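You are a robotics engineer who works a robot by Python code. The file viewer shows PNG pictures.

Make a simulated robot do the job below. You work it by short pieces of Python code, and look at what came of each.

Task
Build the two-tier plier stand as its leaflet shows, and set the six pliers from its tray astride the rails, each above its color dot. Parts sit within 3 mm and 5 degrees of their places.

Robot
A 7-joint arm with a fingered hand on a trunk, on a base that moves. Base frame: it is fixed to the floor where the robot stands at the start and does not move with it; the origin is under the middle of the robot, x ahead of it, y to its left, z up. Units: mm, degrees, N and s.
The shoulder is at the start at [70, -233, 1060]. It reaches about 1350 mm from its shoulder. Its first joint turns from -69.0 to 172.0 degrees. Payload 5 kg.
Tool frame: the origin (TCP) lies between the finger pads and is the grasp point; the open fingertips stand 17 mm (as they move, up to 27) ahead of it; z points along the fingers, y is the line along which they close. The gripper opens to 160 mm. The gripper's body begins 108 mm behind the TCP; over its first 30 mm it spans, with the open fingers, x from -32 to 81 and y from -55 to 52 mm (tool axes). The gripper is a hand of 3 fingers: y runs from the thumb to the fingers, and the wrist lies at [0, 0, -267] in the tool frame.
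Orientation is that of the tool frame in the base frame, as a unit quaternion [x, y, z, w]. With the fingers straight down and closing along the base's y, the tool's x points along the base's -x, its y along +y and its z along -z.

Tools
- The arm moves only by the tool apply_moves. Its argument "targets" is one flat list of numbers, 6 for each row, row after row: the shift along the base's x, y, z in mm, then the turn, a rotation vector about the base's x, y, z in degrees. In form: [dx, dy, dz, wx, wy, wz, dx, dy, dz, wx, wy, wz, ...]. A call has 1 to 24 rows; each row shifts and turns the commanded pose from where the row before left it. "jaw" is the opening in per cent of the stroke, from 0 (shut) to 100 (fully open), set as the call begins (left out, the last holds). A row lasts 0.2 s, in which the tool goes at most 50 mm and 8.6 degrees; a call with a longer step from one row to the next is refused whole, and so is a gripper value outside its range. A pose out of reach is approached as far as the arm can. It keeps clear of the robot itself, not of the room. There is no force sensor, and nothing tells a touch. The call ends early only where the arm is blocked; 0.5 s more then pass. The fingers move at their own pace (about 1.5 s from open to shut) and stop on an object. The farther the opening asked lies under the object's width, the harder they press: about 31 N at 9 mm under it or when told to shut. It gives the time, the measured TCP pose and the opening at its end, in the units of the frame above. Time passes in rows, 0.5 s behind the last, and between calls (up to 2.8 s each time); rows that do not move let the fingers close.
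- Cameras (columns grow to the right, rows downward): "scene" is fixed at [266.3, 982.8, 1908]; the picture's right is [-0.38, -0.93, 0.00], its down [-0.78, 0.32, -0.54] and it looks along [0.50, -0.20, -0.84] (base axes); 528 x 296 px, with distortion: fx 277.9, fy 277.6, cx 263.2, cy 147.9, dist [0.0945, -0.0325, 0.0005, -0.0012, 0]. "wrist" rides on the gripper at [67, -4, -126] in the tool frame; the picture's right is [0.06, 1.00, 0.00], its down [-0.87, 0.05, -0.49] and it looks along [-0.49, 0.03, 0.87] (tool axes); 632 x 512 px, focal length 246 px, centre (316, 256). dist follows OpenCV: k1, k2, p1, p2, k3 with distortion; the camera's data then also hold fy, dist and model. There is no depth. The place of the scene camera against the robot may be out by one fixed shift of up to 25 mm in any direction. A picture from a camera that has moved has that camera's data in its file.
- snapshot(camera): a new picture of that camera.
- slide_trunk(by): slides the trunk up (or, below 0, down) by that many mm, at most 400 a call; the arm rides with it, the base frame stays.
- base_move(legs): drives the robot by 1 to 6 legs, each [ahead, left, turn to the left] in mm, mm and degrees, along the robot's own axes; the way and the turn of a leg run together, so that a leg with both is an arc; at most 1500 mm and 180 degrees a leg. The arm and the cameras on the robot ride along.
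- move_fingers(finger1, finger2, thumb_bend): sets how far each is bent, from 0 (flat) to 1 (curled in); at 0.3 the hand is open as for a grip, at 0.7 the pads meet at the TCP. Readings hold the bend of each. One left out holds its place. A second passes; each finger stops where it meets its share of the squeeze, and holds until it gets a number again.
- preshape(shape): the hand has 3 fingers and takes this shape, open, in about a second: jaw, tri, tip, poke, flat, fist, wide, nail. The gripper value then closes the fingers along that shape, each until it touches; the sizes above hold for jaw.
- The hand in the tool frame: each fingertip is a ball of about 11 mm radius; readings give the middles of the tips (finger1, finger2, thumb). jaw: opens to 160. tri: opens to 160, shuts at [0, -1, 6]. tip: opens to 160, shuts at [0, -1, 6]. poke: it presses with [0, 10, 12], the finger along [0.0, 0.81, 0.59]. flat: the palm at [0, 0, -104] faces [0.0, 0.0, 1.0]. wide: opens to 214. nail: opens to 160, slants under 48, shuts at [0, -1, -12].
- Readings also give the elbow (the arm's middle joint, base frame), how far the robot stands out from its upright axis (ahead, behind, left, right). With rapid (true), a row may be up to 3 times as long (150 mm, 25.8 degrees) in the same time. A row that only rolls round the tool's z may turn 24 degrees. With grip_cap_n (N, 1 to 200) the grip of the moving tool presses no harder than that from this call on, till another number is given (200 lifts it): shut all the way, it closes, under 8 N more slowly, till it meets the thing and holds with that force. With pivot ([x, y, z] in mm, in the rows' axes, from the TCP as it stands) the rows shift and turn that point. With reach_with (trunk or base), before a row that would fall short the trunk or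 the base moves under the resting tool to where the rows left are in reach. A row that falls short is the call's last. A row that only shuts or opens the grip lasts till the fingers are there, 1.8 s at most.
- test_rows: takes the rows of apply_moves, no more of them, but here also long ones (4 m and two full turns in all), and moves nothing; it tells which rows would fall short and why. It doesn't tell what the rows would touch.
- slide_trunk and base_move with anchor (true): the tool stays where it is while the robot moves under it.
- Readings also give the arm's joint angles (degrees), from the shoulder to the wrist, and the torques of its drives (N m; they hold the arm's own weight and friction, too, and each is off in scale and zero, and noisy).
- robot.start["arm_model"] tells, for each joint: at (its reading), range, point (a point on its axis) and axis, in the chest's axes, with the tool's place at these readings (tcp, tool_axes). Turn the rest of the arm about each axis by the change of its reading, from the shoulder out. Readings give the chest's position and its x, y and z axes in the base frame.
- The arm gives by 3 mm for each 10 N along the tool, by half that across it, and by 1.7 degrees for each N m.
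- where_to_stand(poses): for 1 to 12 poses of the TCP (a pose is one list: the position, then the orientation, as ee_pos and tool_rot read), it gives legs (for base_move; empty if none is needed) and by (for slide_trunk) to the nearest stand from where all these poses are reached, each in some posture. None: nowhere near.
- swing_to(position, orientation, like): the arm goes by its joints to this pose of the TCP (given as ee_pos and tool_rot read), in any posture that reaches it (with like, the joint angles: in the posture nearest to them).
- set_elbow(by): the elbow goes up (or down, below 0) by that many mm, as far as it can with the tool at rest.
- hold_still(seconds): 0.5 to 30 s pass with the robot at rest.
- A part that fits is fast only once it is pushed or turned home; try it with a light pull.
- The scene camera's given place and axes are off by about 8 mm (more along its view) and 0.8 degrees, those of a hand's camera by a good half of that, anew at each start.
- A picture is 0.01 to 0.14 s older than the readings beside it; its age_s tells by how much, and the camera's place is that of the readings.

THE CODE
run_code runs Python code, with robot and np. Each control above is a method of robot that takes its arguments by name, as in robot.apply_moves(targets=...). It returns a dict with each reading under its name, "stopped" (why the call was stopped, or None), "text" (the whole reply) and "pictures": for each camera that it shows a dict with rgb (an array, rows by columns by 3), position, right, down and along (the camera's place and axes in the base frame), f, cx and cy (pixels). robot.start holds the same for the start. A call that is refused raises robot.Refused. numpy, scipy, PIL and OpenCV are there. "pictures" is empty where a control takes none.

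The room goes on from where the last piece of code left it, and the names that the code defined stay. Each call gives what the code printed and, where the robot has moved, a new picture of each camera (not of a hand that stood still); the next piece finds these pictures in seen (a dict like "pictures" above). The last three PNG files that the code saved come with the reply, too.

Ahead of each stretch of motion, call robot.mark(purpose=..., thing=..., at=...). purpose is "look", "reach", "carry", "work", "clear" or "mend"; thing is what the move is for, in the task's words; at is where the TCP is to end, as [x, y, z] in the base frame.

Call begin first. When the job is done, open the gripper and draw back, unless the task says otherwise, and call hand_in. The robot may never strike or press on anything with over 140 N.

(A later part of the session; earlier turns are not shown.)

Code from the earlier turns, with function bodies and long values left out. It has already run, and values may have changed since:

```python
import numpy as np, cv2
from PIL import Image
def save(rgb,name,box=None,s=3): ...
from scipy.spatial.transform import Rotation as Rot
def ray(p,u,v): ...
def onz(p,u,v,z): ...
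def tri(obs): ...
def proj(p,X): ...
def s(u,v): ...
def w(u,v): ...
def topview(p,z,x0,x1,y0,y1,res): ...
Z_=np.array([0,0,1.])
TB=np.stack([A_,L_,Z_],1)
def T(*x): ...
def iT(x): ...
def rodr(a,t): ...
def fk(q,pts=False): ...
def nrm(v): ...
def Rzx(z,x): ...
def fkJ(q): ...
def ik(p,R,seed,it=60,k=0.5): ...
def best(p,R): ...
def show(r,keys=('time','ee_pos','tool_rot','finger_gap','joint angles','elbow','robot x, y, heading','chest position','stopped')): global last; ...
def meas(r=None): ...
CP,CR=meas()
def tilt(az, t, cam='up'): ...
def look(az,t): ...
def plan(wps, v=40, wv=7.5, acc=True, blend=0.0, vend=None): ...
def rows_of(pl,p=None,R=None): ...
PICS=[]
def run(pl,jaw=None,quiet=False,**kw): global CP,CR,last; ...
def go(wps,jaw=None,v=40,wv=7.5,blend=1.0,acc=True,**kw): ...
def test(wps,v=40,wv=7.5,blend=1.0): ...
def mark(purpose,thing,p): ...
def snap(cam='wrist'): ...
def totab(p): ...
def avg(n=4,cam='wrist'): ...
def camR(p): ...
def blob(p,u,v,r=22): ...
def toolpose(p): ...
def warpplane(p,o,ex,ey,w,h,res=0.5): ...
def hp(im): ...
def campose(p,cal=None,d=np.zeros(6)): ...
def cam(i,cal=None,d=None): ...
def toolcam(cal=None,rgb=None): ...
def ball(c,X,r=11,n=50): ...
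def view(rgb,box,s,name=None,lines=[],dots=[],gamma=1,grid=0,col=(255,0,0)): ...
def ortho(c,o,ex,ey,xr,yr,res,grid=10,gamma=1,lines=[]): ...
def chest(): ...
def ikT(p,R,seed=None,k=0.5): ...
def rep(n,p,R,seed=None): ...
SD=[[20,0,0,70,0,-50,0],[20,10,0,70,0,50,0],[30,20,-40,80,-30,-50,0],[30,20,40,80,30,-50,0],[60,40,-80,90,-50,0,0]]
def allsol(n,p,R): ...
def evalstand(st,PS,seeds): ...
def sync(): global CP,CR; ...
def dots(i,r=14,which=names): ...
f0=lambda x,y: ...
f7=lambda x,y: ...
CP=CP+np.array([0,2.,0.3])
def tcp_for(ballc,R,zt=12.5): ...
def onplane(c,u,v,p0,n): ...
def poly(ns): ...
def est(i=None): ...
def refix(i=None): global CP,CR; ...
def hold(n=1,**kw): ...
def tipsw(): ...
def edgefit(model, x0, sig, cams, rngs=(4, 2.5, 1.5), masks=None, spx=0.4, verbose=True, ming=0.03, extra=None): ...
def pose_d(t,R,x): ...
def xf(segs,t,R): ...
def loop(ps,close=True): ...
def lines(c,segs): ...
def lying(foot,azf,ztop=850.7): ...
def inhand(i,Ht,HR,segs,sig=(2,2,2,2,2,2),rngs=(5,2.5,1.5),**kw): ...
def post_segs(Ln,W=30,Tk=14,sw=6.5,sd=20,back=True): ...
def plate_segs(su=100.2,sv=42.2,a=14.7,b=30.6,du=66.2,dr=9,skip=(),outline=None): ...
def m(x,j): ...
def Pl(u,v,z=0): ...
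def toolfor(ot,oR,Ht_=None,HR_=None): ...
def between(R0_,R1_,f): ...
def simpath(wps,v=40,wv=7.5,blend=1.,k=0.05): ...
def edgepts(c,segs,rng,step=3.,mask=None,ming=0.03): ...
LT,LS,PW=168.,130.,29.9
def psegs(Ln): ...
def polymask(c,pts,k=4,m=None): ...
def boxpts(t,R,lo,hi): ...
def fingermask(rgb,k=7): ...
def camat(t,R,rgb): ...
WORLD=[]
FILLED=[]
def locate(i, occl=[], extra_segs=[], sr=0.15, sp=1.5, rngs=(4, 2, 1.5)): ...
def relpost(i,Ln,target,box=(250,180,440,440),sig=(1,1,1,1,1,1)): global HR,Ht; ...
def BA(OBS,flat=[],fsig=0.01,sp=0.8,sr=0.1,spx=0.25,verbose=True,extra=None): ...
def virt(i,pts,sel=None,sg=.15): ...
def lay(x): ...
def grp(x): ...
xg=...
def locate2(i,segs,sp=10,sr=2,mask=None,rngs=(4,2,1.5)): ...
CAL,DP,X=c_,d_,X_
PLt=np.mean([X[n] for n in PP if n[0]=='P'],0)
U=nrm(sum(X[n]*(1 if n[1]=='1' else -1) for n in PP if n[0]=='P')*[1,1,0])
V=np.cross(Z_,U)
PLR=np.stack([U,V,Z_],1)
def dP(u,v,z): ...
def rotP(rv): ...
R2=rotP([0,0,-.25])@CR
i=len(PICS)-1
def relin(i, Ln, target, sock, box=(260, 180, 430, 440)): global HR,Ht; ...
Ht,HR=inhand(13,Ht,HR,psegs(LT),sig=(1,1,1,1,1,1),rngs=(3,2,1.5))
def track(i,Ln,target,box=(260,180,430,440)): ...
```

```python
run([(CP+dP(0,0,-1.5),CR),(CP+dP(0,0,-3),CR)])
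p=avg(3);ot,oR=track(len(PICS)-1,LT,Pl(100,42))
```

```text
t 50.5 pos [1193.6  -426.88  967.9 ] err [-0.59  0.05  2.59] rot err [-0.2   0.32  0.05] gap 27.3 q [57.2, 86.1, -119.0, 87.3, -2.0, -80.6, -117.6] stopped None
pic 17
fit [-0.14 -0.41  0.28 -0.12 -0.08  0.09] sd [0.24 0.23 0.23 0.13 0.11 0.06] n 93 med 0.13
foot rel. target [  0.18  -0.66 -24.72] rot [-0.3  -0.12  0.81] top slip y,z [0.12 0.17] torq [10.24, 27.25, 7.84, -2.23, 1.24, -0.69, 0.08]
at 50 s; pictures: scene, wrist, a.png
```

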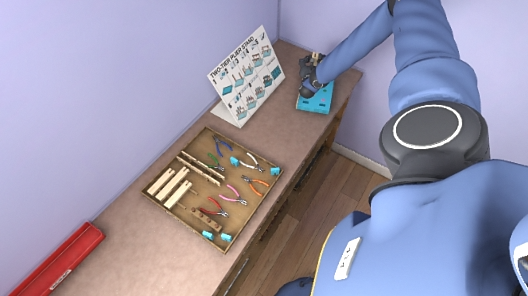

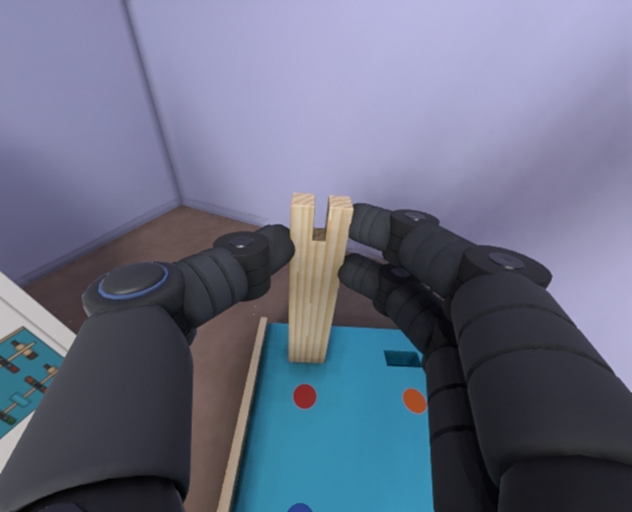

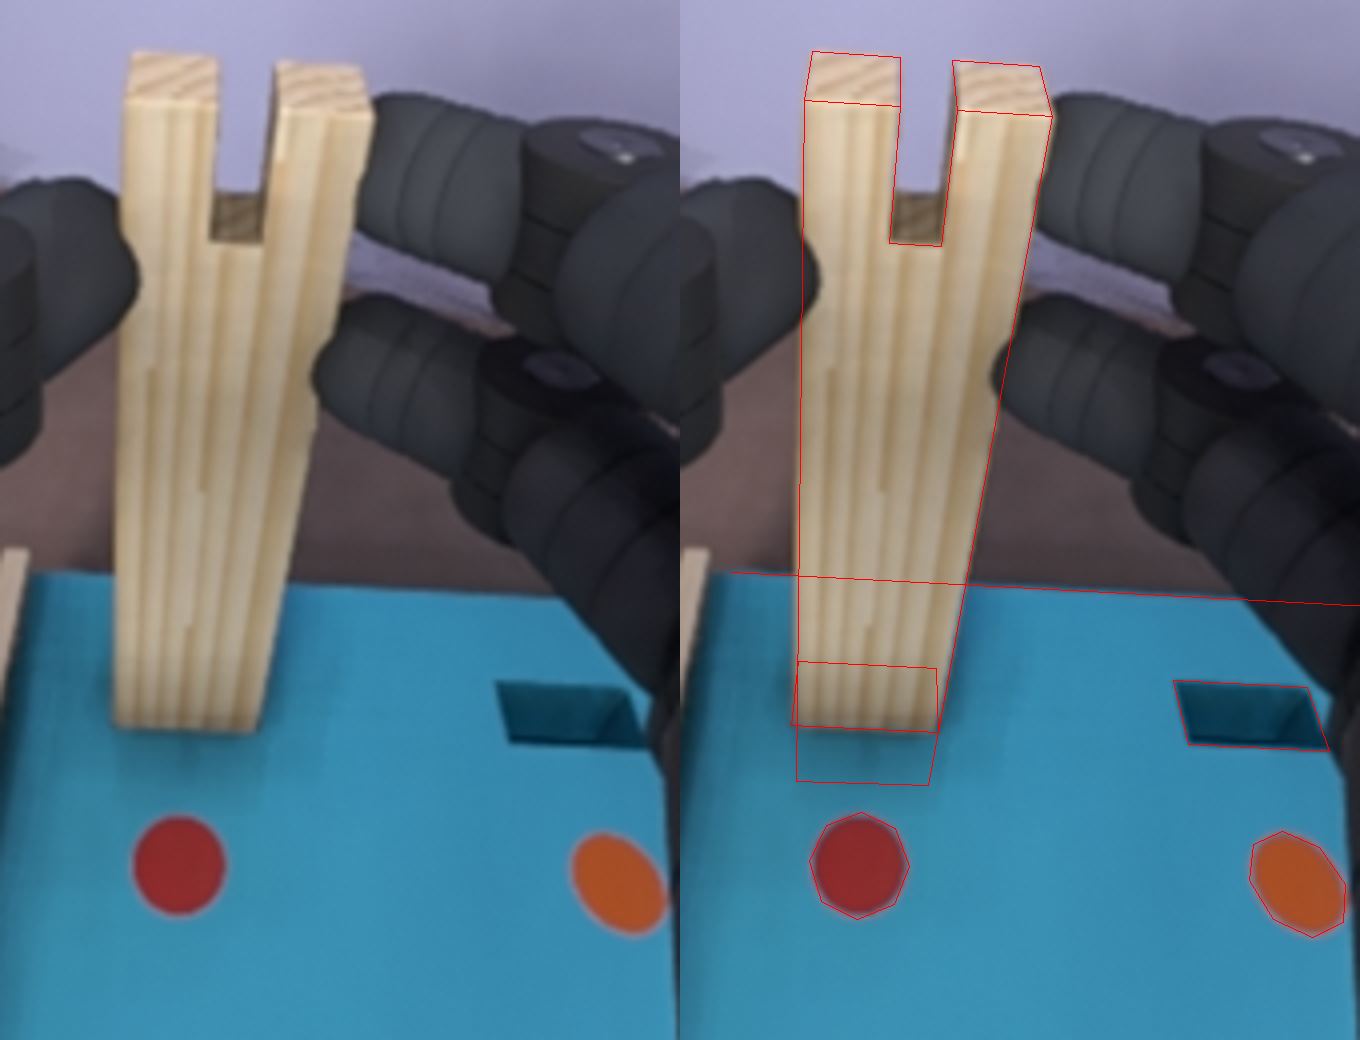

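```python
FILLED.append((1,1));WORLD.append(boxpts(Pl(100,42),PLR,(-7,-15,0),(7,15,144)))
for k,(t,R,Ln) in enumerate(lay(xg)):
    G=lambda y,z:X[f'G{k}{y}{z}']
    print(k,'foot',(G(1,0)+G(-1,0))/2,'top',(G(1,1)+G(-1,1))/2)
R0p=CR.copy()
mark('clear','the first tall post',CP-U*70+Z_*15)
run([(CP+[0,0,1.5],CR)],jaw=26);hold(1)
go([(CP-CR[:,2]*70+Z_*8,CR)],v=30)
p=avg(3);i=len(PICS)-1;locate(i)
def fitpost(i,u,v,Ln,mask=None):
    c=cam(i);x=edgefit(lambda x,j:xf(psegs(Ln)[1:],*pose_d(Pl(u,v,-24),PLR,x)),np.zeros(6),[.3,.3,2,1.5,1.5,1],[c],masks=[fingermask(c['rgb'])])
    t,R=pose_d(Pl(u,v,-24),PLR,x);print('top',(t+R[:,2]*Ln-PLt)@PLR);return t,R
t,R=fitpost(i,100,42,LT)
view(p['rgb'],(240,120,440,400),4,'a.png',lines=lines(cam(i),xf(psegs(LT),t,R)))
```

```text
0 foot [1289.89  535.45  847.38] top [1288.07  367.71  847.39]
1 foot [1332.6   540.6   847.39] top [1331.15  410.79  847.39]
2 foot [1385.18  534.51  847.4 ] top [1383.56  366.61  847.39]
3 foot [1431.73  534.83  847.4 ] top [1430.21  404.89  847.4 ]
t 51.1 pos [1194.76 -427.68  966.9 ] err [ 0.56 -0.74  0.09] rot err [-0.    0.46  0.24] gap 30.3 q [57.2, 86.1, -118.9, 87.3, -2.0, -80.4, -117.7] stopped None
t 51.6 pos [1194.84 -427.37  967.2 ] err [ 0.65 -0.44  0.39] rot err [-0.13  0.36  0.23] gap 42.8 q [57.3, 86.2, -119.0, 87.4, -1.8, -80.4, -117.9] stopped None
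t 53.0 pos [1174.18 -362.94  986.4 ] err [ 2.85 -1.32  1.02] rot err [-0.15  0.26 -0.03] gap 41.7 q [63.2, 88.0, -124.7, 96.8, 5.3, -88.3, -125.1] stopped None
pic 18
fit [ 0.24  0.43 -0.51 -0.07 -0.08  0.1 ] sd [0.28 0.21 0.23 0.1  0.11 0.06] n 90 med 0.08
fit [-0.06 -0.15 -1.59 -0.06  1.33 -0.02] sd [0.29 0.13 0.24 0.05 0.23 0.73] n 118 med 0.13
top [103.85  42.03 142.37]
at 53 s; pictures: scene, wrist, a.png
```

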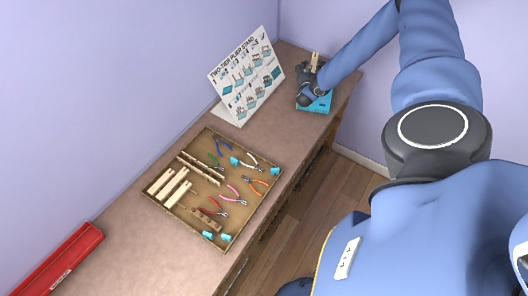

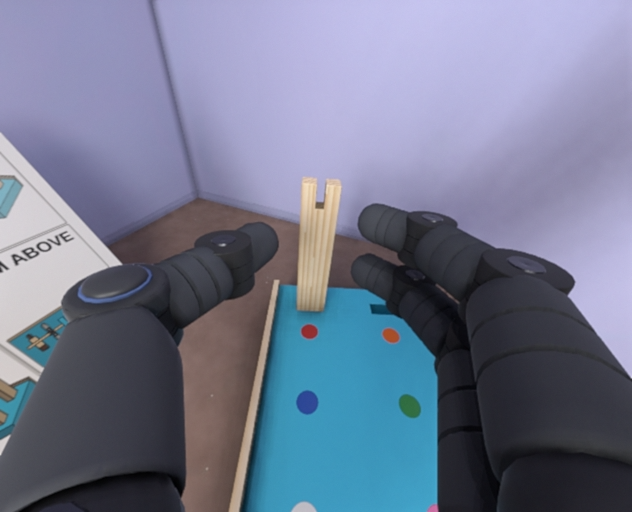

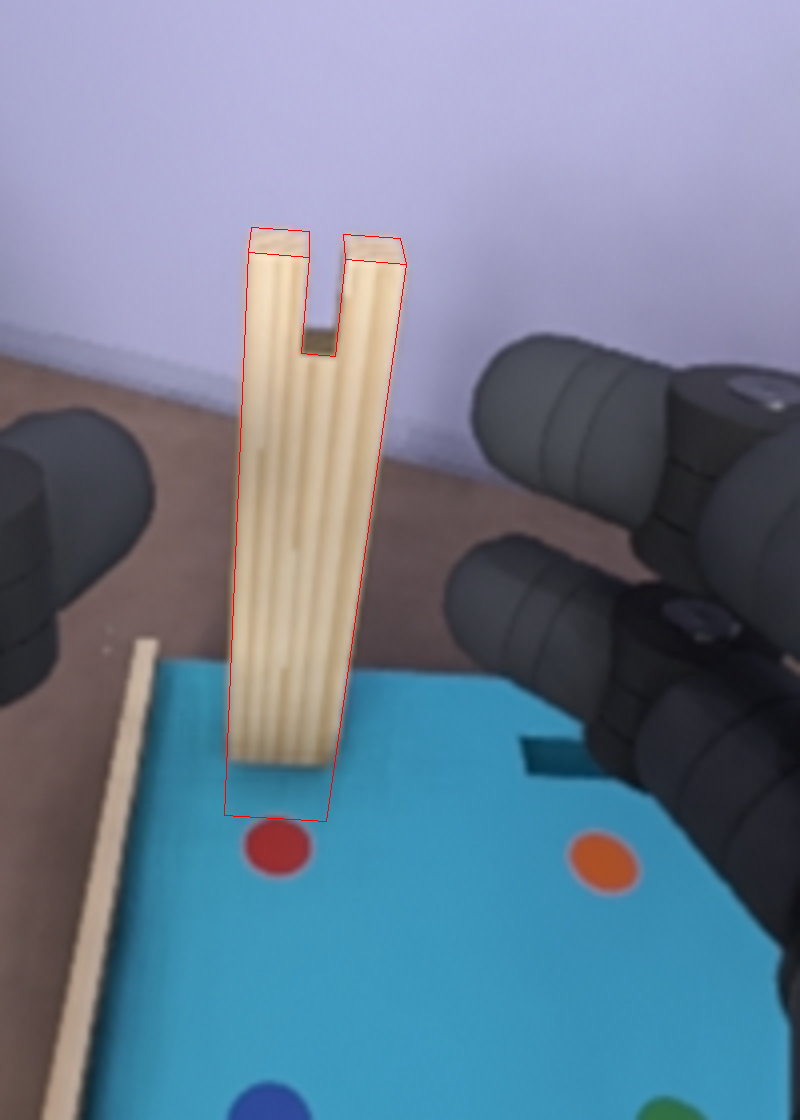

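```python
refix(18)
Rg=look(89.45,8);Pg=tcp_for([1383.7,384,841],Rg,5.5)
wp=[([1160,-290,1015],between(Rg,CR,.62)),([1160,-150,1010],between(Rg,CR,.25)),([1300,280,960],between(Rg,CR,.02)),(Pg-Rg[:,2]*32,Rg)]
test(wp)
mark('reach','the second tall post',Pg)
go(wp,jaw=23,v=45,wv=8)
p=avg(3);i=len(PICS)-1
def layX(k,Ln):
    G=lambda y,z:X[f'G{k}{y}{z}'];f=(G(1,0)+G(-1,0))/2;t=(G(1,1)+G(-1,1))/2
    return lying(f[:2],np.degrees(np.arctan2(*(f-t)[1::-1])),847.4)
LAY={k:(*layX(k,Ln),Ln) for k,Ln in[(1,LS),(2,LT),(3,LS)]}
def laysegs(ks): return sum([xf(post_segs(LAY[k][2],PW,14,6.9,20,False),*LAY[k][:2]) for k in ks],[])
locate2(i,laysegs([1,2,3]),1.5,.15)
view(p['rgb'],(160,120,480,400),4,'a.png',lines=lines(cam(i),laysegs([1,2,3])),gamma=.8)
print(last['fingertips'])
```

```text
refix [ 1.71 -0.2   0.4 ] [-0.21  0.19  0.01]
26 every row is in reach
fingertips at the last pose, as now bent (base frame): [[904.0, 1068.0, 870.0], [888.0, 1092.0, 875.0], [949.0, 1115.0, 874.0]]
t 59.4 pos [1381.97  377.65  877.6 ] err [-1.68 -1.13 -0.54] rot err [ 0.16 -0.21 -0.02] gap 36.1 q [61.1, 50.4, -80.0, 88.8, -70.1, -12.7, -43.2] stopped None
pic 19
fit [-0.21  0.01  0.6   0.09  0.03 -0.03] sd [0.06 0.1  0.19 0.06 0.08 0.03] n 243 med 0.13
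[[15.2, 27.4, 5.9], [-14.5, 28.7, 5.5], [0.5, -30.5, 4.9]]
at 59 s; pictures: scene, wrist, a.png
```

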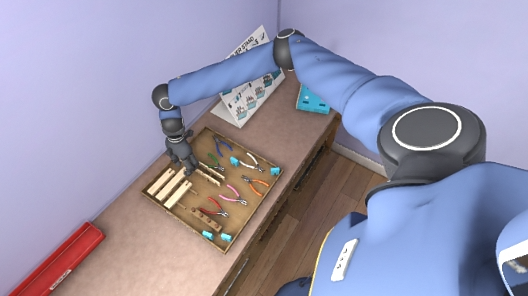

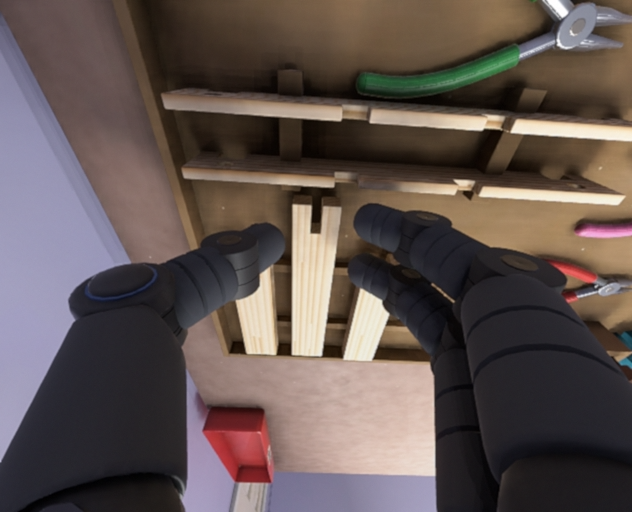

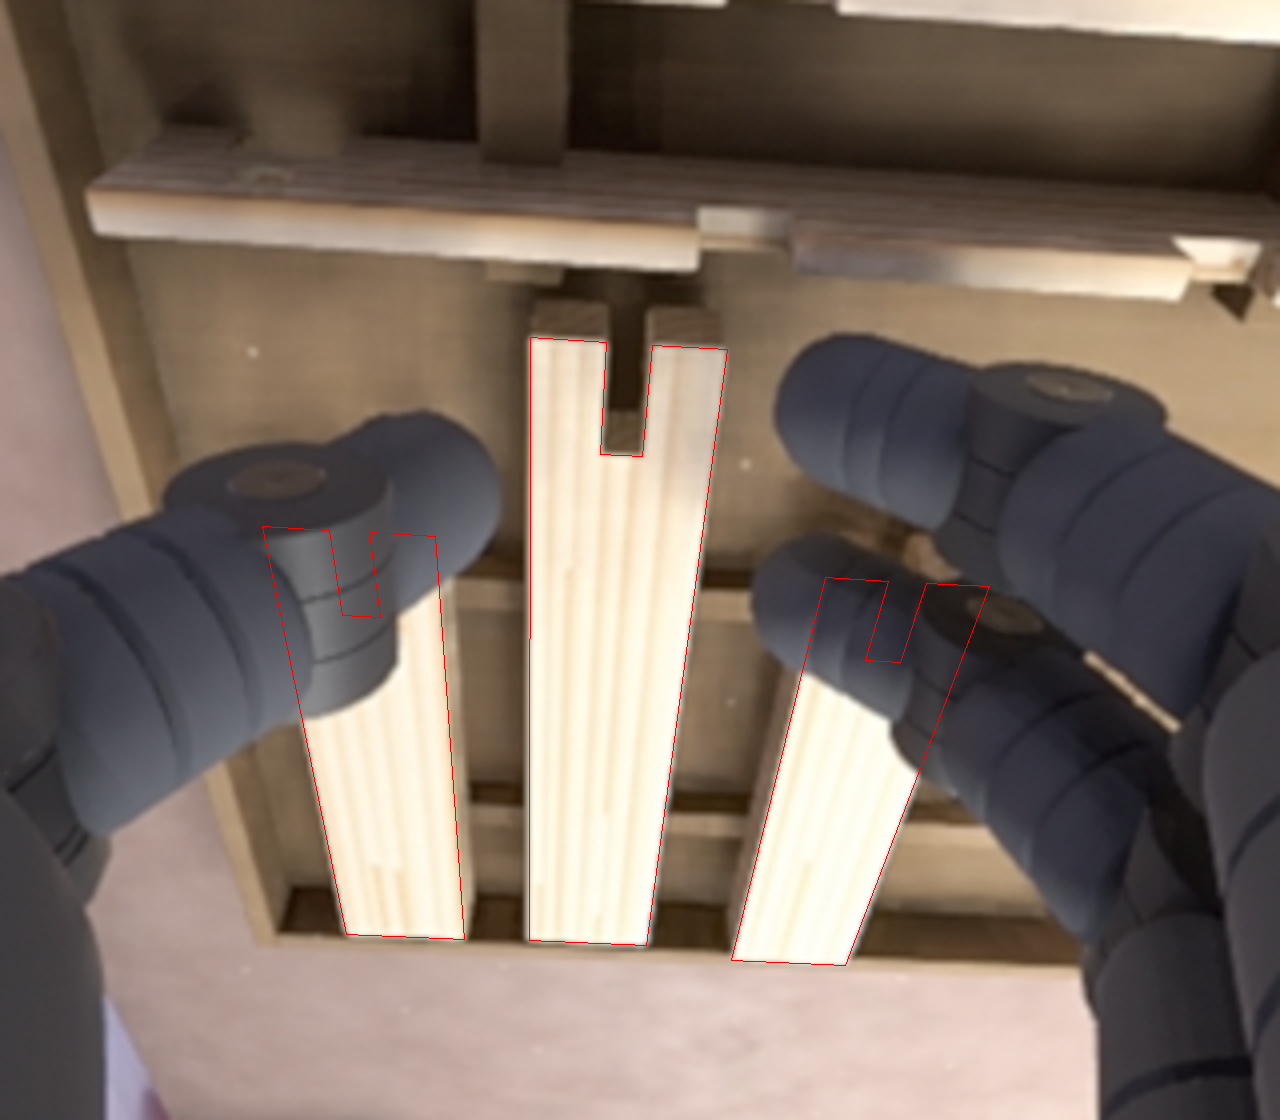

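```python
refix()
Pg=tcp_for([1382.8,384,841],Rg,5.5)
go([(Pg,Rg)],v=14);print(tipsw())
p=avg(2);i=len(PICS)-1;t,R=locate2(i,laysegs([1,2,3]),1.5,.15);print(t+np.array(last['fingertips'])@R.T)
view(p['rgb'],(160,120,480,400),4,'a.png',lines=lines(cam(i),laysegs([1,2,3])),gamma=.8)
```

```text
refix [-1.52 -1.56 -0.23] [ 0.25 -0.19 -0.07]
t 60.8 pos [1384.12  385.52  847.7 ] err [1.32 2.29 1.25] rot err [-0.46 -0.01 -0.11] gap 36.1 q [59.8, 48.4, -80.7, 86.0, -68.7, -13.5, -44.4] stopped None
[[1356.56  371.54  839.85]
 [1355.59  400.95  844.14]
 [1414.62  385.32  842.78]]
pic 20
fit [-0.57  0.59  0.32  0.15 -0.07 -0.  ] sd [0.03 0.08 0.11 0.05 0.06 0.02] n 285 med 0.12
[[1355.85  371.42  840.55]
 [1354.86  400.81  844.93]
 [1413.9   385.25  843.53]]
at 61 s; pictures: scene, wrist, a.png
```

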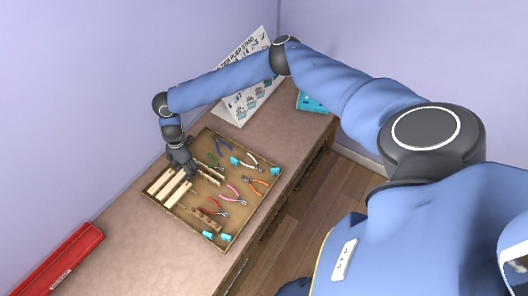

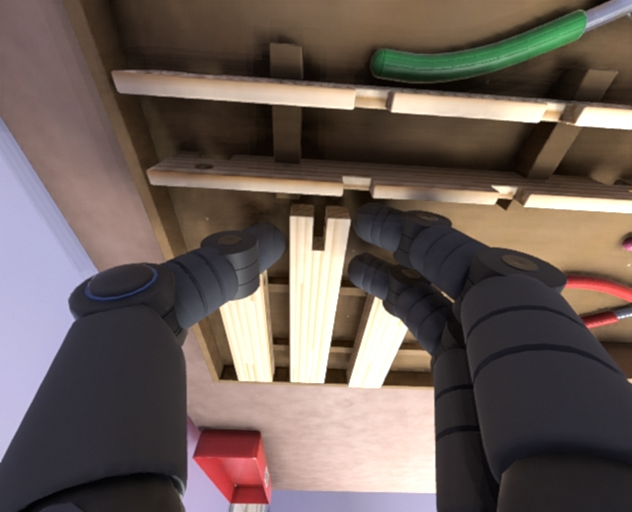

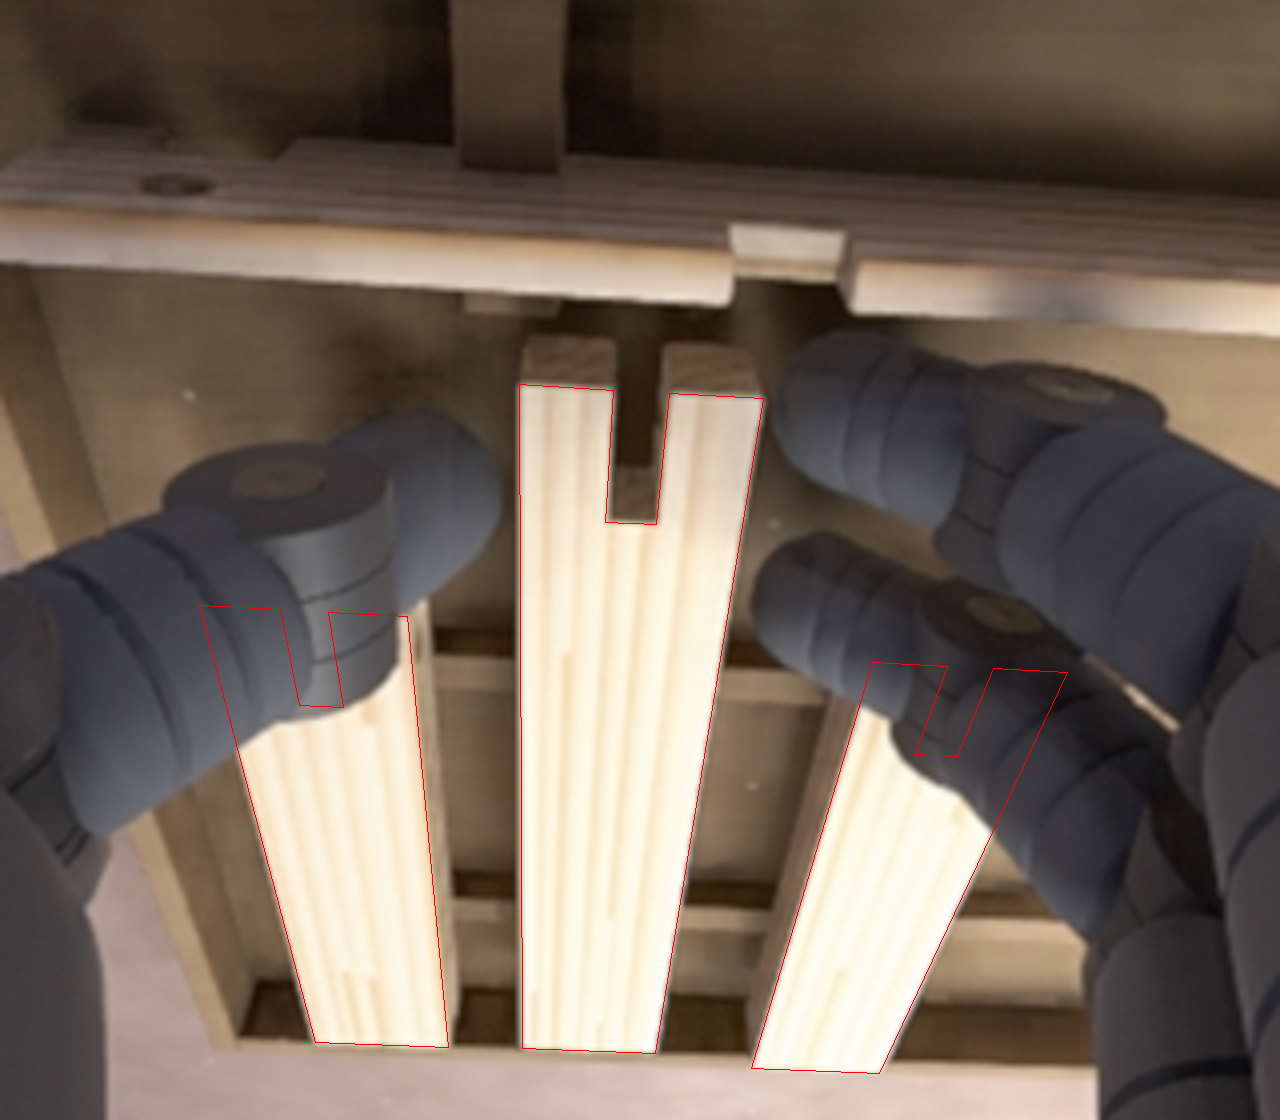

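```python
run([(CP+[-.4,1.5,-2.2],CR)]);hold(2,jaw=10);print(last['fingertips'],tipsw())
tt,RT=meas();Ht,HR=RT.T@(LAY[2][0]-tt),RT.T@LAY[2][1]
mark('carry','the second tall post',Pl(-100,42,122))
go([(CP+[0,0,55],CR)],v=25)
p=avg(3);i=len(PICS)-1
Ht,HR=inhand(i,Ht,HR,psegs(LT),rngs=(6,3,1.5));Ht,HR=inhand(i,Ht,HR,psegs(LT),sig=(1,1,1,1,1,1))
view(p['rgb'],(240,170,400,400),5,'a.png',lines=lines(toolcam(),xf(psegs(LT),Ht,HR)))
Pp,Rp=toolfor(Pl(-100,42,14),PLR);print(Pp)
wp=[([1310,280,975],between(CR,Rp,.03)),([1130,-100,1020],between(CR,Rp,.2)),([1110,-215,1030],between(CR,Rp,.6)),(Pp,Rp)]
test(wp);print(simpath(wp)[::3].round())
```

```text
t 61.5 pos [1383.16  386.43  846.7 ] err [0.77 1.69 2.45] rot err [-0.31  0.19  0.01] gap 36.4 q [59.7, 48.3, -80.7, 85.9, -68.6, -13.4, -44.5] stopped None
t 62.6 pos [1382.42  386.94  845.3 ] err [0.03 2.2  1.05] rot err [-0.31  0.2  -0.09] gap 28.7 q [59.6, 48.3, -80.7, 85.9, -68.5, -13.4, -44.4] stopped None
[[15.4, 24.5, 5.3], [-15.2, 23.0, 6.1], [-0.6, -22.7, 3.2]] [[1357.73  372.66  838.07]
 [1359.59  403.07  841.37]
 [1405.12  387.7   842.13]]
t 63.8 pos [1382.59  385.6   899.1 ] err [ 0.2   0.87 -0.15] rot err [-0.2  -0.   -0.11] gap 28.6 q [62.2, 50.1, -79.1, 90.2, -72.7, -12.7, -41.1] stopped None
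pic 21
fit [-0.75  0.34 -1.16  0.94  0.53  2.43] sd [0.12 0.08 0.14 0.03 0.08 0.36] n 155 med 0.09
 in hand [-146.86   -1.46   24.01] [-133.19    2.2  -117.51]
fit [-0.01  0.01  0.    0.    0.    0.08] sd [0.12 0.08 0.14 0.03 0.08 0.35] n 155 med 0.09
 in hand [-146.86   -1.47   24.  ] [-133.15    2.29 -117.48]
[1128.87 -241.99 1012.2 ]
26 would fall short: row 11, 12, 13 (row 11: joint 5 at its end (1 is at the shoulder); short by 13.0 mm and 10.0 degrees; another posture of the arm reaches the last pose; with reach_with the robot looks for a place from which the rows are in reach)
fingertips at the last pose, as now bent (base frame): [[1056.0, 420.0, 1028.0], [1054.0, 422.0, 998.0], [1082.0, 459.0, 1012.0]]
[[  63.   51.  -80.   91.  -73.  -12.  -41.    0.]
 [  66.   61.  -82.  103.  -75.  -11.  -38.    0.]
 [  67.   72.  -84.  110.  -75.  -12.  -41.    0.]
 [  67.   82.  -86.  114.  -75.  -13.  -47.    0.]
 [  65.   92.  -86.  115.  -73.  -15.  -56.    0.]
 [  63.   99.  -87.  116.  -71.  -23.  -63.    0.]
 [  57.   96.  -87.  118.  -78.  -46.  -57.    0.]
 [  30.   90.  -70.  114.  -84.  -68.  -42.   49.]
 [ -30.   57.   11.  107.  -83. -114.  -85.    0.]]
at 64 s; pictures: scene, wrist, a.png
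```

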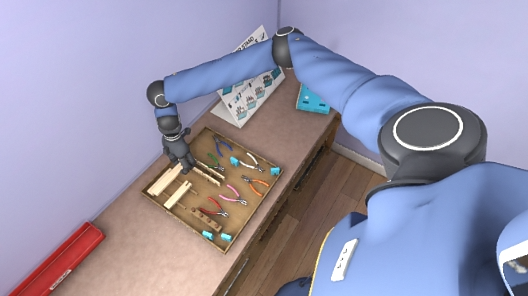

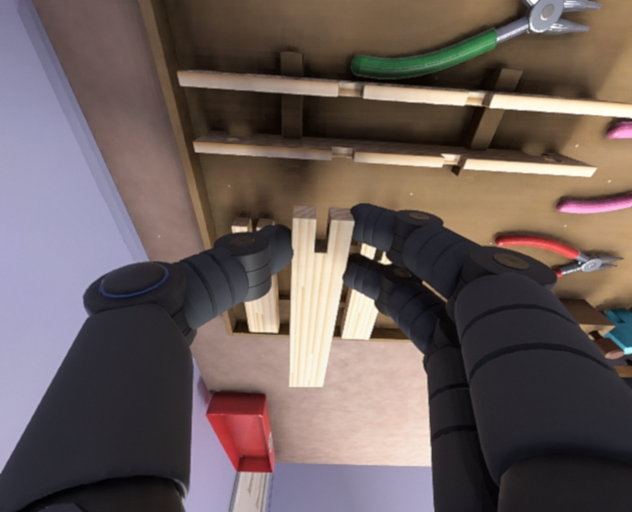

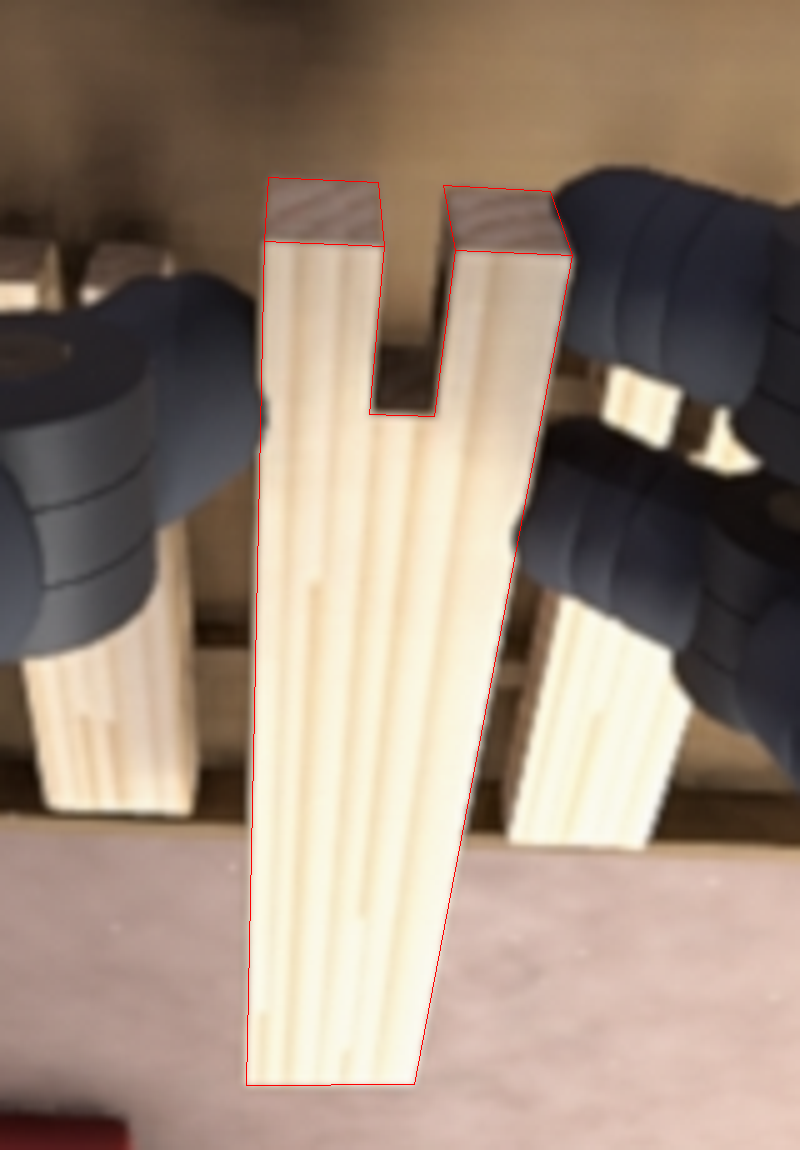

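```python
SD+= [[60,90,-120,95,5,-88,-125],[70,60,-120,110,40,-90,-150]]
allsol('bL',Pp,Rp)
Pf,Rf=toolfor(Pl(-100,-42,14+LS-LT),PLR);allsol('fL',Pf,Rf)
for wp in ([([1310,280,975],between(CR,Rp,.03)),([1130,-150,1020],between(CR,Rp,.2)),([1130,-300,1030],between(CR,Rp,.6)),(Pp+U*70+Z_*10,Rp),(Pp,Rp)],
 [([1310,280,975],between(CR,Rp,.03)),([1100,-170,1020],between(CR,Rp,.2)),([1110,-340,1030],between(CR,Rp,.55)),(Pp+U*120+Z_*10,Rp),(Pp,Rp)]):
    test(wp);print(simpath(wp)[12::2].round())
```

```text
bL [ -31.   84.  -20.  110.  -17. -105. -113.] marg 9 elbow [ 805. -215. 1438.] J5 [1030.  -32. 1126.]
bL [-11.   5.  36. 108.  54. -22.  86.] marg 28 elbow [632. 245. 969.] J5 [1028.   99. 1021.]
bL [ 55. -11. 119. 110. -27. -14.  44.] marg 12 elbow [1103.  501. 1184.] J5 [1041.  105. 1041.]
bL [ -36.   77.   -8.  109.  -37. -107. -103.] marg 8 elbow [ 768. -214. 1396.] J5 [1045.  -30. 1129.]
bL [  33.   88.  -92.  110.    2. -105. -123.] marg 10 elbow [ 846. -209. 1468.] J5 [1016.  -35. 1119.]
fL [ -24.   87.  -41.  110.  -11. -104. -106.] marg 10 elbow [ 819. -215. 1461.] J5 [ 961.  -56. 1092.]
fL [-20.   5.  37. 108.  51. -22.  96.] marg 28 elbow [546. 222. 989.] J5 [943.  69. 983.]
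fL [ 45. -10. 119. 109. -28. -15.  53.] marg 13 elbow [1044.  478. 1114.] J5 [960.  76. 999.]
fL [ -46.   79.   -9.  109.  -37. -106.  -91.] marg 9 elbow [ 762. -219. 1417.] J5 [ 983.  -52. 1094.]
fL [  35.   88. -104.  110.   -2. -104. -110.] marg 11 elbow [ 839. -211. 1470.] J5 [ 953.  -57. 1090.]
28 every row is in reach
fingertips at the last pose, as now bent (base frame): [[1056.0, 420.0, 1028.0], [1054.0, 422.0, 998.0], [1082.0, 459.0, 1012.0]]
[[  65.   92.  -86.  113.  -72.  -13.  -59.    0.]
 [  63.   98.  -87.  112.  -69.  -14.  -66.    0.]
 [  61.  101.  -87.  111.  -68.  -21.  -71.    0.]
 [  58.  100.  -88.  111.  -67.  -36.  -71.    0.]
 [  55.   99.  -90.  109.  -66.  -52.  -72.    0.]
 [  51.   92.  -91.  107.  -76.  -69.  -59.    0.]
 [ -37.   69.   13.  102.  -84.  -99.  -74.   31.]
 [ -30.   63.    5.  105.  -76. -113.  -83.    0.]]
30 would fall short: row 14 (row 14: joint 5 at its end (1 is at the shoulder); short by 66.0 mm and 6.0 degrees; another posture of the arm reaches the last pose; with reach_with the robot looks for a place from which the rows are in reach)
fingertips at the last pose, as now bent (base frame): [[1056.0, 420.0, 1028.0], [1054.0, 422.0, 998.0], [1082.0, 459.0, 1012.0]]
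[[  64.   93.  -86.  114.  -71.  -13.  -58.    0.]
 [  62.   99.  -87.  113.  -68.  -14.  -65.    0.]
 [  61.  104.  -88.  112.  -64.  -16.  -72.    0.]
 [  58.  104.  -88.  110.  -62.  -29.  -76.    0.]
 [  55.  103.  -90.  107.  -57.  -43.  -80.    0.]
 [  52.   98.  -92.  106.  -58.  -60.  -78.    0.]
 [  49.   91.  -94.  101.  -67.  -77.  -66.    0.]
 [ -25.   73.   -7.   97.  -82. -103.  -69.    0.]
 [ -31.   64.    4.  105.  -75. -112.  -84.    0.]]
at 64 s; pictures: scene, wrist
```

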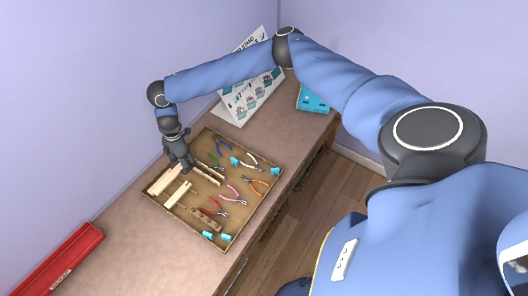

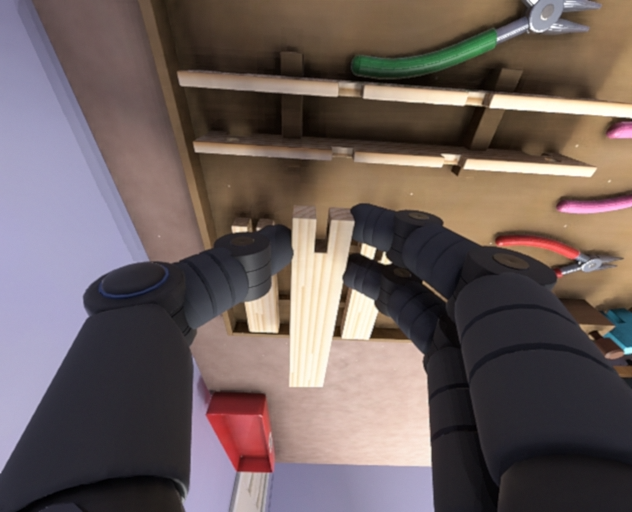

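```python
def fkT(q):
    o,Rc=chest();p,R,J,ps=fkJ(q);return o+Rc@p,Rc@R,ps@Rc.T+o
def swingsim(qa,qb,n=8,pt=None):
    for f in np.linspace(0,1,n+1):
        p,R,ps=fkT(np.array(qa)*(1-f)+np.array(qb)*f)
        print(round(f,2),'tcp',p.round(),'obj',None if pt is None else (p+R@pt).round(),'z',R[:,2],'wrist',ps[5].round(),'elbow',ps[3].round())
Pq=Pp+Z_*25
for sd in ([45,88,-105,110,5,-105,-123],[60,85,-125,110,25,-105,-135]):
    qb,e,ps=ikT(Pq,Rp,sd,k=0);print(qb,e)
    swingsim(last['joint angles'],qb,pt=Ht)
    wp=[([1310,280,975],between(CR,Rp,.03)),([1140,-60,1020],between(CR,Rp,.12))]
    qa=simpath(wp)[-1,:7];print(qa);swingsim(qa,qb,pt=Ht)
```

```text
[  46.11   89.72 -104.39  112.66    2.26 -105.18 -124.88] 0.001213367479811177
0.0 tcp [1381.  386.  904.] obj [1384.  535.  901.] z [ 0.    0.14 -0.99] wrist [1380.  350. 1168.] elbow [1118.   12. 1346.]
0.12 tcp [1405.  314.  875.] obj [1398.  461.  854.] z [ 0.2   0.04 -0.98] wrist [1353.  304. 1136.] elbow [1087.  -28. 1350.]
0.25 tcp [1417.  235.  861.] obj [1405.  376.  817.] z [ 0.36 -0.09 -0.93] wrist [1320.  258. 1108.] elbow [1054.  -65. 1358.]
0.38 tcp [1414.  150.  862.] obj [1403.  281.  791.] z [ 0.49 -0.23 -0.84] wrist [1284.  212. 1086.] elbow [1020.  -99. 1370.]
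0.5 tcp [1394.   63.  876.] obj [1389.  176.  779.] z [ 0.57 -0.39 -0.73] wrist [1243.  168. 1070.] elbow [ 984. -130. 1386.]
0.62 tcp [1355.  -23.  903.] obj [1359.   65.  783.] z [ 0.59 -0.56 -0.59] wrist [1198.  125. 1060.] elbow [ 947. -157. 1406.]
0.75 tcp [1297. -106.  939.] obj [1307.  -48.  803.] z [ 0.54 -0.71 -0.44] wrist [1151.   84. 1056.] elbow [ 910. -180. 1429.]
0.88 tcp [1221. -181.  985.] obj [1231. -155.  839.] z [ 0.44 -0.85 -0.28] wrist [1102.   46. 1060.] elbow [ 873. -198. 1456.]
1.0 tcp [1129. -242. 1037.] obj [1130. -247.  888.] z [ 0.29 -0.95 -0.12] wrist [1052.   11. 1070.] elbow [ 837. -213. 1486.]
[ 62.68  97.87 -85.26 114.32 -68.13  -9.14 -62.61]
0.0 tcp [1140.  -60. 1020.] obj [1139.   86.  989.] z [ 0.03 -0.05 -1.  ] wrist [1133.  -47. 1286.] elbow [ 782. -226. 1541.]
0.12 tcp [1179.  -81.  995.] obj [1167.   58.  944.] z [ 0.18 -0.17 -0.97] wrist [1132.  -37. 1254.] elbow [ 791. -224. 1536.]
0.25 tcp [1210. -104.  981.] obj [1194.   25.  908.] z [ 0.31 -0.29 -0.91] wrist [1127.  -27. 1222.] elbow [ 799. -223. 1531.]
0.38 tcp [1232. -128.  976.] obj [1216.  -15.  881.] z [ 0.42 -0.41 -0.81] wrist [1121.  -18. 1192.] elbow [ 807. -221. 1524.]
0.5 tcp [1240. -153.  980.] obj [1230.  -59.  865.] z [ 0.48 -0.54 -0.69] wrist [1112.  -10. 1164.] elbow [ 814. -220. 1518.]
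0.62 tcp [1235. -179.  989.] obj [1231. -108.  859.] z [ 0.5  -0.66 -0.56] wrist [1100.   -3. 1138.] elbow [ 821. -218. 1510.]
0.75 tcp [1214. -204. 1004.] obj [1216. -158.  862.] z [ 0.48 -0.78 -0.41] wrist [1086.    3. 1113.] elbow [ 827. -216. 1503.]
0.88 tcp [1178. -226. 1020.] obj [1183. -206.  873.] z [ 0.4  -0.88 -0.26] wrist [1070.    8. 1091.] elbow [ 832. -214. 1495.]
1.0 tcp [1129. -242. 1037.] obj [1130. -247.  888.] z [ 0.29 -0.95 -0.12] wrist [1052.   11. 1070.] elbow [ 837. -213. 1486.]
[  67.31   89.67 -125.74  112.66    2.64 -105.18 -125.08] 0.0012580930405564055
0.0 tcp [1381.  386.  904.] obj [1384.  535.  901.] z [ 0.    0.14 -0.99] wrist [1380.  350. 1168.] elbow [1118.   12. 1346.]
0.12 tcp [1414.  310.  884.] obj [1405.  457.  861.] z [ 0.21  0.02 -0.98] wrist [1358.  304. 1145.] elbow [1094.  -26. 1363.]
0.25 tcp [1433.  228.  880.] obj [1419.  368.  830.] z [ 0.39 -0.11 -0.92] wrist [1331.  257. 1124.] elbow [1067.  -62. 1380.]
0.38 tcp [1435.  142.  888.] obj [1422.  269.  811.] z [ 0.52 -0.25 -0.82] wrist [1297.  210. 1106.] elbow [1036.  -95. 1398.]
0.5 tcp [1417.   55.  906.] obj [1412.  163.  803.] z [ 0.6  -0.41 -0.69] wrist [1258.  164. 1091.] elbow [1002. -126. 1416.]
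0.62 tcp [1378.  -31.  932.] obj [1381.   51.  809.] z [ 0.62 -0.56 -0.55] wrist [1214.  120. 1079.] elbow [ 965. -153. 1434.]
0.75 tcp [1316. -112.  965.] obj [1326.  -59.  826.] z [ 0.57 -0.72 -0.4 ] wrist [1164.   79. 1072.] elbow [ 925. -177. 1452.]
0.88 tcp [1232. -184. 1000.] obj [1243. -162.  853.] z [ 0.46 -0.85 -0.26] wrist [1110.   42. 1069.] elbow [ 882. -197. 1470.]
1.0 tcp [1129. -242. 1037.] obj [1130. -247.  888.] z [ 0.29 -0.95 -0.12] wrist [1052.   11. 1070.] elbow [ 837. -213. 1487.]
[ 62.68  97.87 -85.26 114.32 -68.13  -9.14 -62.61]
0.0 tcp [1140.  -60. 1020.] obj [1139.   86.  989.] z [ 0.03 -0.05 -1.  ] wrist [1133.  -47. 1286.] elbow [ 782. -226. 1541.]
0.12 tcp [1177.  -80.  992.] obj [1166.   60.  942.] z [ 0.18 -0.16 -0.97] wrist [1130.  -37. 1251.] elbow [ 790. -225. 1534.]
0.25 tcp [1208. -101.  976.] obj [1191.   28.  904.] z [ 0.31 -0.28 -0.91] wrist [1125.  -27. 1218.] elbow [ 797. -223. 1526.]
0.38 tcp [1228. -125.  970.] obj [1213.  -11.  876.] z [ 0.41 -0.4  -0.82] wrist [1118.  -17. 1188.] elbow [ 804. -222. 1519.]
0.5 tcp [1236. -151.  973.] obj [1226.  -55.  859.] z [ 0.48 -0.53 -0.7 ] wrist [1109.   -9. 1159.] elbow [ 811. -220. 1512.]
0.62 tcp [1231. -177.  983.] obj [1227. -105.  853.] z [ 0.5  -0.66 -0.56] wrist [1097.   -2. 1133.] elbow [ 818. -218. 1505.]
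0.75 tcp [1210. -202.  998.] obj [1213. -156.  857.] z [ 0.47 -0.77 -0.42] wrist [1084.    4. 1110.] elbow [ 824. -217. 1499.]
0.88 tcp [1176. -225. 1017.] obj [1181. -205.  869.] z [ 0.4  -0.88 -0.27] wrist [1069.    9. 1089.] elbow [ 831. -215. 1493.]
1.0 tcp [1129. -242. 1037.] obj [1130. -247.  888.] z [ 0.29 -0.95 -0.12] wrist [1052.   11. 1070.] elbow [ 837. -213. 1487.]
at 64 s; pictures: none, as the robot has not moved
```

```python
def swing(p,R,like):
    global CP,CR,last
    r=robot.swing_to(position=[float(x) for x in T(p)],orientation=[float(x) for x in Rot.from_matrix(TB@R).as_quat()],like=[float(x) for x in like]);last=r
    CP,CR=np.array(p,float),R;mp,mR=meas(r)
    print('swing t',r['time'],'pos',mp,'err',mp-CP,'rot err',Rot.from_matrix(mR@CR.T).as_rotvec(degrees=True),'q',r['joint angles'],r['stopped'])
    return r
Pq=Pp+Z_*22
wp=[([1300,280,985],between(CR,Rp,.03)),([1110,-70,1065],between(CR,Rp,.15))]
go(wp,v=45)
qb,e,ps=ikT(Pq,Rp,[45,88,-105,110,5,-105,-123],k=0);swingsim(last['joint angles'],qb,pt=Ht)
```

```text
t 67.4 pos [1110.12  -66.42 1067.9 ] err [0.12 3.58 2.9 ] rot err [-0.16 -0.16  0.14] gap 27.2 q [62.6, 102.0, -80.6, 120.3, -73.6, -10.2, -60.4] stopped None
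0.0 tcp [1108.  -69. 1070.] obj [1106.   74. 1031.] z [ 0.04 -0.1  -0.99] wrist [1099.  -43. 1335.] elbow [ 744. -233. 1560.]
0.12 tcp [1156.  -85. 1040.] obj [1143.   52.  985.] z [ 0.19 -0.2  -0.96] wrist [1105.  -33. 1297.] elbow [ 759. -232. 1553.]
0.25 tcp [1194. -104. 1021.] obj [1177.   23.  945.] z [ 0.33 -0.3  -0.9 ] wrist [1107.  -23. 1260.] elbow [ 772. -231. 1545.]
0.38 tcp [1221. -125. 1010.] obj [1206.  -13.  913.] z [ 0.43 -0.41 -0.8 ] wrist [1106.  -15. 1224.] elbow [ 785. -229. 1537.]
0.5 tcp [1234. -149. 1006.] obj [1224.  -56.  891.] z [ 0.5  -0.53 -0.68] wrist [1101.   -7. 1189.] elbow [ 797. -227. 1527.]
0.62 tcp [1232. -175. 1009.] obj [1229. -104.  878.] z [ 0.52 -0.66 -0.55] wrist [1094.   -1. 1155.] elbow [ 808. -224. 1517.]
0.75 tcp [1213. -201. 1015.] obj [1216. -155.  874.] z [ 0.49 -0.77 -0.41] wrist [1083.    5. 1124.] elbow [ 819. -222. 1506.]
0.88 tcp [1178. -224. 1024.] obj [1183. -205.  877.] z [ 0.41 -0.87 -0.26] wrist [1069.    9. 1095.] elbow [ 828. -219. 1494.]
1.0 tcp [1129. -242. 1034.] obj [1130. -248.  885.] z [ 0.29 -0.95 -0.12] wrist [1052.   11. 1067.] elbow [ 836. -216. 1481.]
at 67 s; pictures: scene, wrist
```

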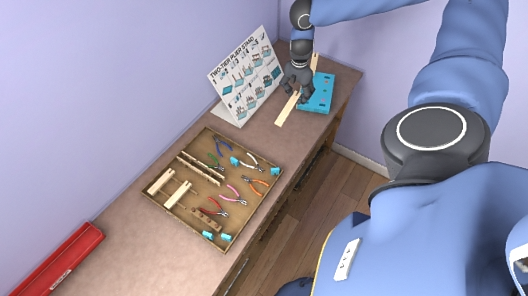

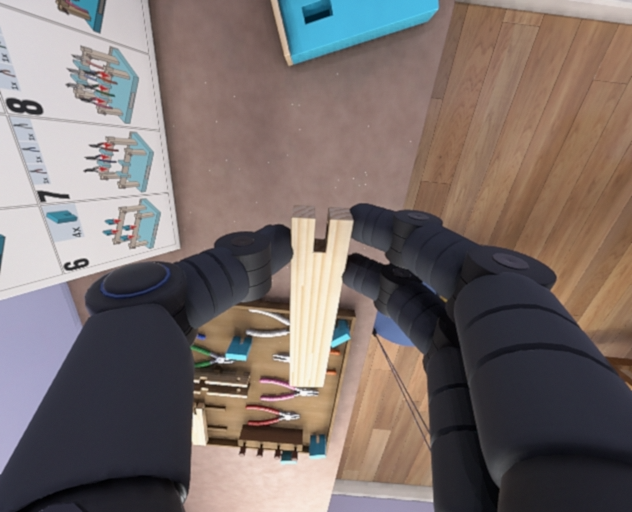

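```python
Pq=Pp+Z_*32;qb,e,ps=ikT(Pq,Rp,qb,k=0)
swing(Pq,Rp,qb)
p=avg(3);ot,oR=relpost(len(PICS)-1,LT,Pl(-100,42),box=(230,170,450,470))
```

```text
Traceback (most recent call last):
  File "code48", line 3, in <module>
    swing(Pq,Rp,qb)
    ~~~~~^^^^^^^^^^
  File "code47", line 4, in swing
    r=robot.swing_to(position=[float(x) for x in T(p)],orientation=[float(x) for x in Rot.from_matrix(TB@R).as_quat()],like=[float(x) for x in like]);last=r
Refused: it found no way there; nothing moved
at 67 s; pictures: scene, wrist
```

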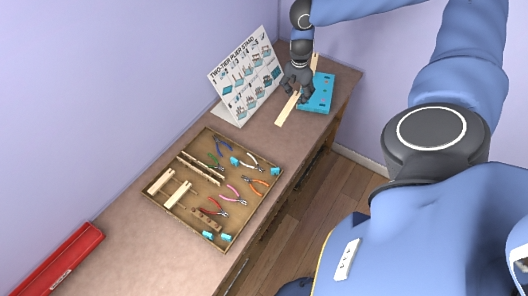

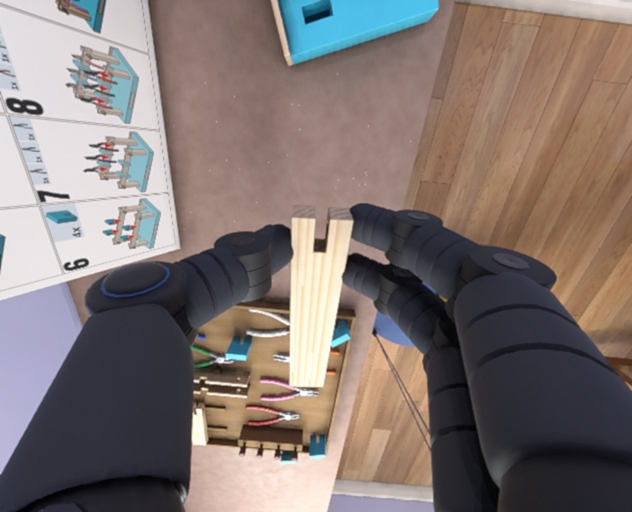

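```python
def jpath(qa,qb,n=16):
    qa=np.array(qa,float);qb=np.array(qb,float);out=[]
    pa,Ra,_=fkT(qa)
    for f in np.linspace(0,1,n+1)[1:]:
        p,R,ps=fkT(qa*(1-f)+qb*f);out.append((p+(CP-pa)*(1-f),R))
    return out
for sd in ([45,88,-105,110,5,-105,-123],[30,88,-85,110,-10,-105,-115],[0,88,-55,110,-10,-105,-115]):
    qb,e,ps=ikT(Pq,Rp,sd,k=0);print(qb)
    wp=jpath(last['joint angles'],qb)[:-1]+[(Pq,Rp),(Pp,Rp),(Pp-Z_*38,Rp)]
    test(wp,blend=0)
for wp in ([([1130,-300,1050],between(CR,Rp,.55)),(Pp+U*70+Z_*20,Rp),(Pp,Rp),(Pp-Z_*38,Rp)],[(Pq,Rp),(Pp-Z_*38,Rp)]):
    test(wp)
def quat(R): return [float(x) for x in Rot.from_matrix(TB@R).as_quat()]
print(robot.where_to_stand(poses=[[*map(float,T(Pp)),*quat(Rp)],[*map(float,T(Pp-Z_*38)),*quat(Rp)]])['text'])
```

```text
[  46.62   90.21 -104.04  113.47    2.05 -105.6  -125.71]
16 every row is in reach
fingertips at the last pose, as now bent (base frame): [[1057.0, 421.0, 990.0], [1055.0, 422.0, 960.0], [1083.0, 458.0, 975.0]]
[  27.59   90.2   -85.09  113.47    2.27 -105.6  -125.82]
16 every row is in reach
fingertips at the last pose, as now bent (base frame): [[1057.0, 420.0, 990.0], [1055.0, 422.0, 960.0], [1083.0, 458.0, 974.0]]
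[  -2.82   90.25  -54.86  113.47    2.66 -105.6  -126.01]
16 every row is in reach
fingertips at the last pose, as now bent (base frame): [[1057.0, 420.0, 990.0], [1054.0, 422.0, 960.0], [1083.0, 458.0, 974.0]]
15 would fall short: row 10 (row 10: joint 5 at its end (1 is at the shoulder); short by 2.0 mm and 3.0 degrees; another posture of the arm reaches the last pose; with reach_with the robot looks for a place from which the rows are in reach)
fingertips at the last pose, as now bent (base frame): [[1057.0, 421.0, 990.0], [1054.0, 422.0, 960.0], [1083.0, 458.0, 975.0]]
14 would fall short: row 10, 11, 12, 13, 14 (row 10: joint 1, 5 at its end (1 is at the shoulder); short by 16.0 mm and 8.0 degrees; another posture of the arm reaches the last pose; with reach_with the robot looks for a place from which the rows are in reach)
fingertips at the last pose, as now bent (base frame): [[1057.0, 421.0, 990.0], [1054.0, 422.0, 960.0], [1083.0, 458.0, 974.0]]
legs: []
by: 0.0
at 67 s; pictures: scene, wrist
```

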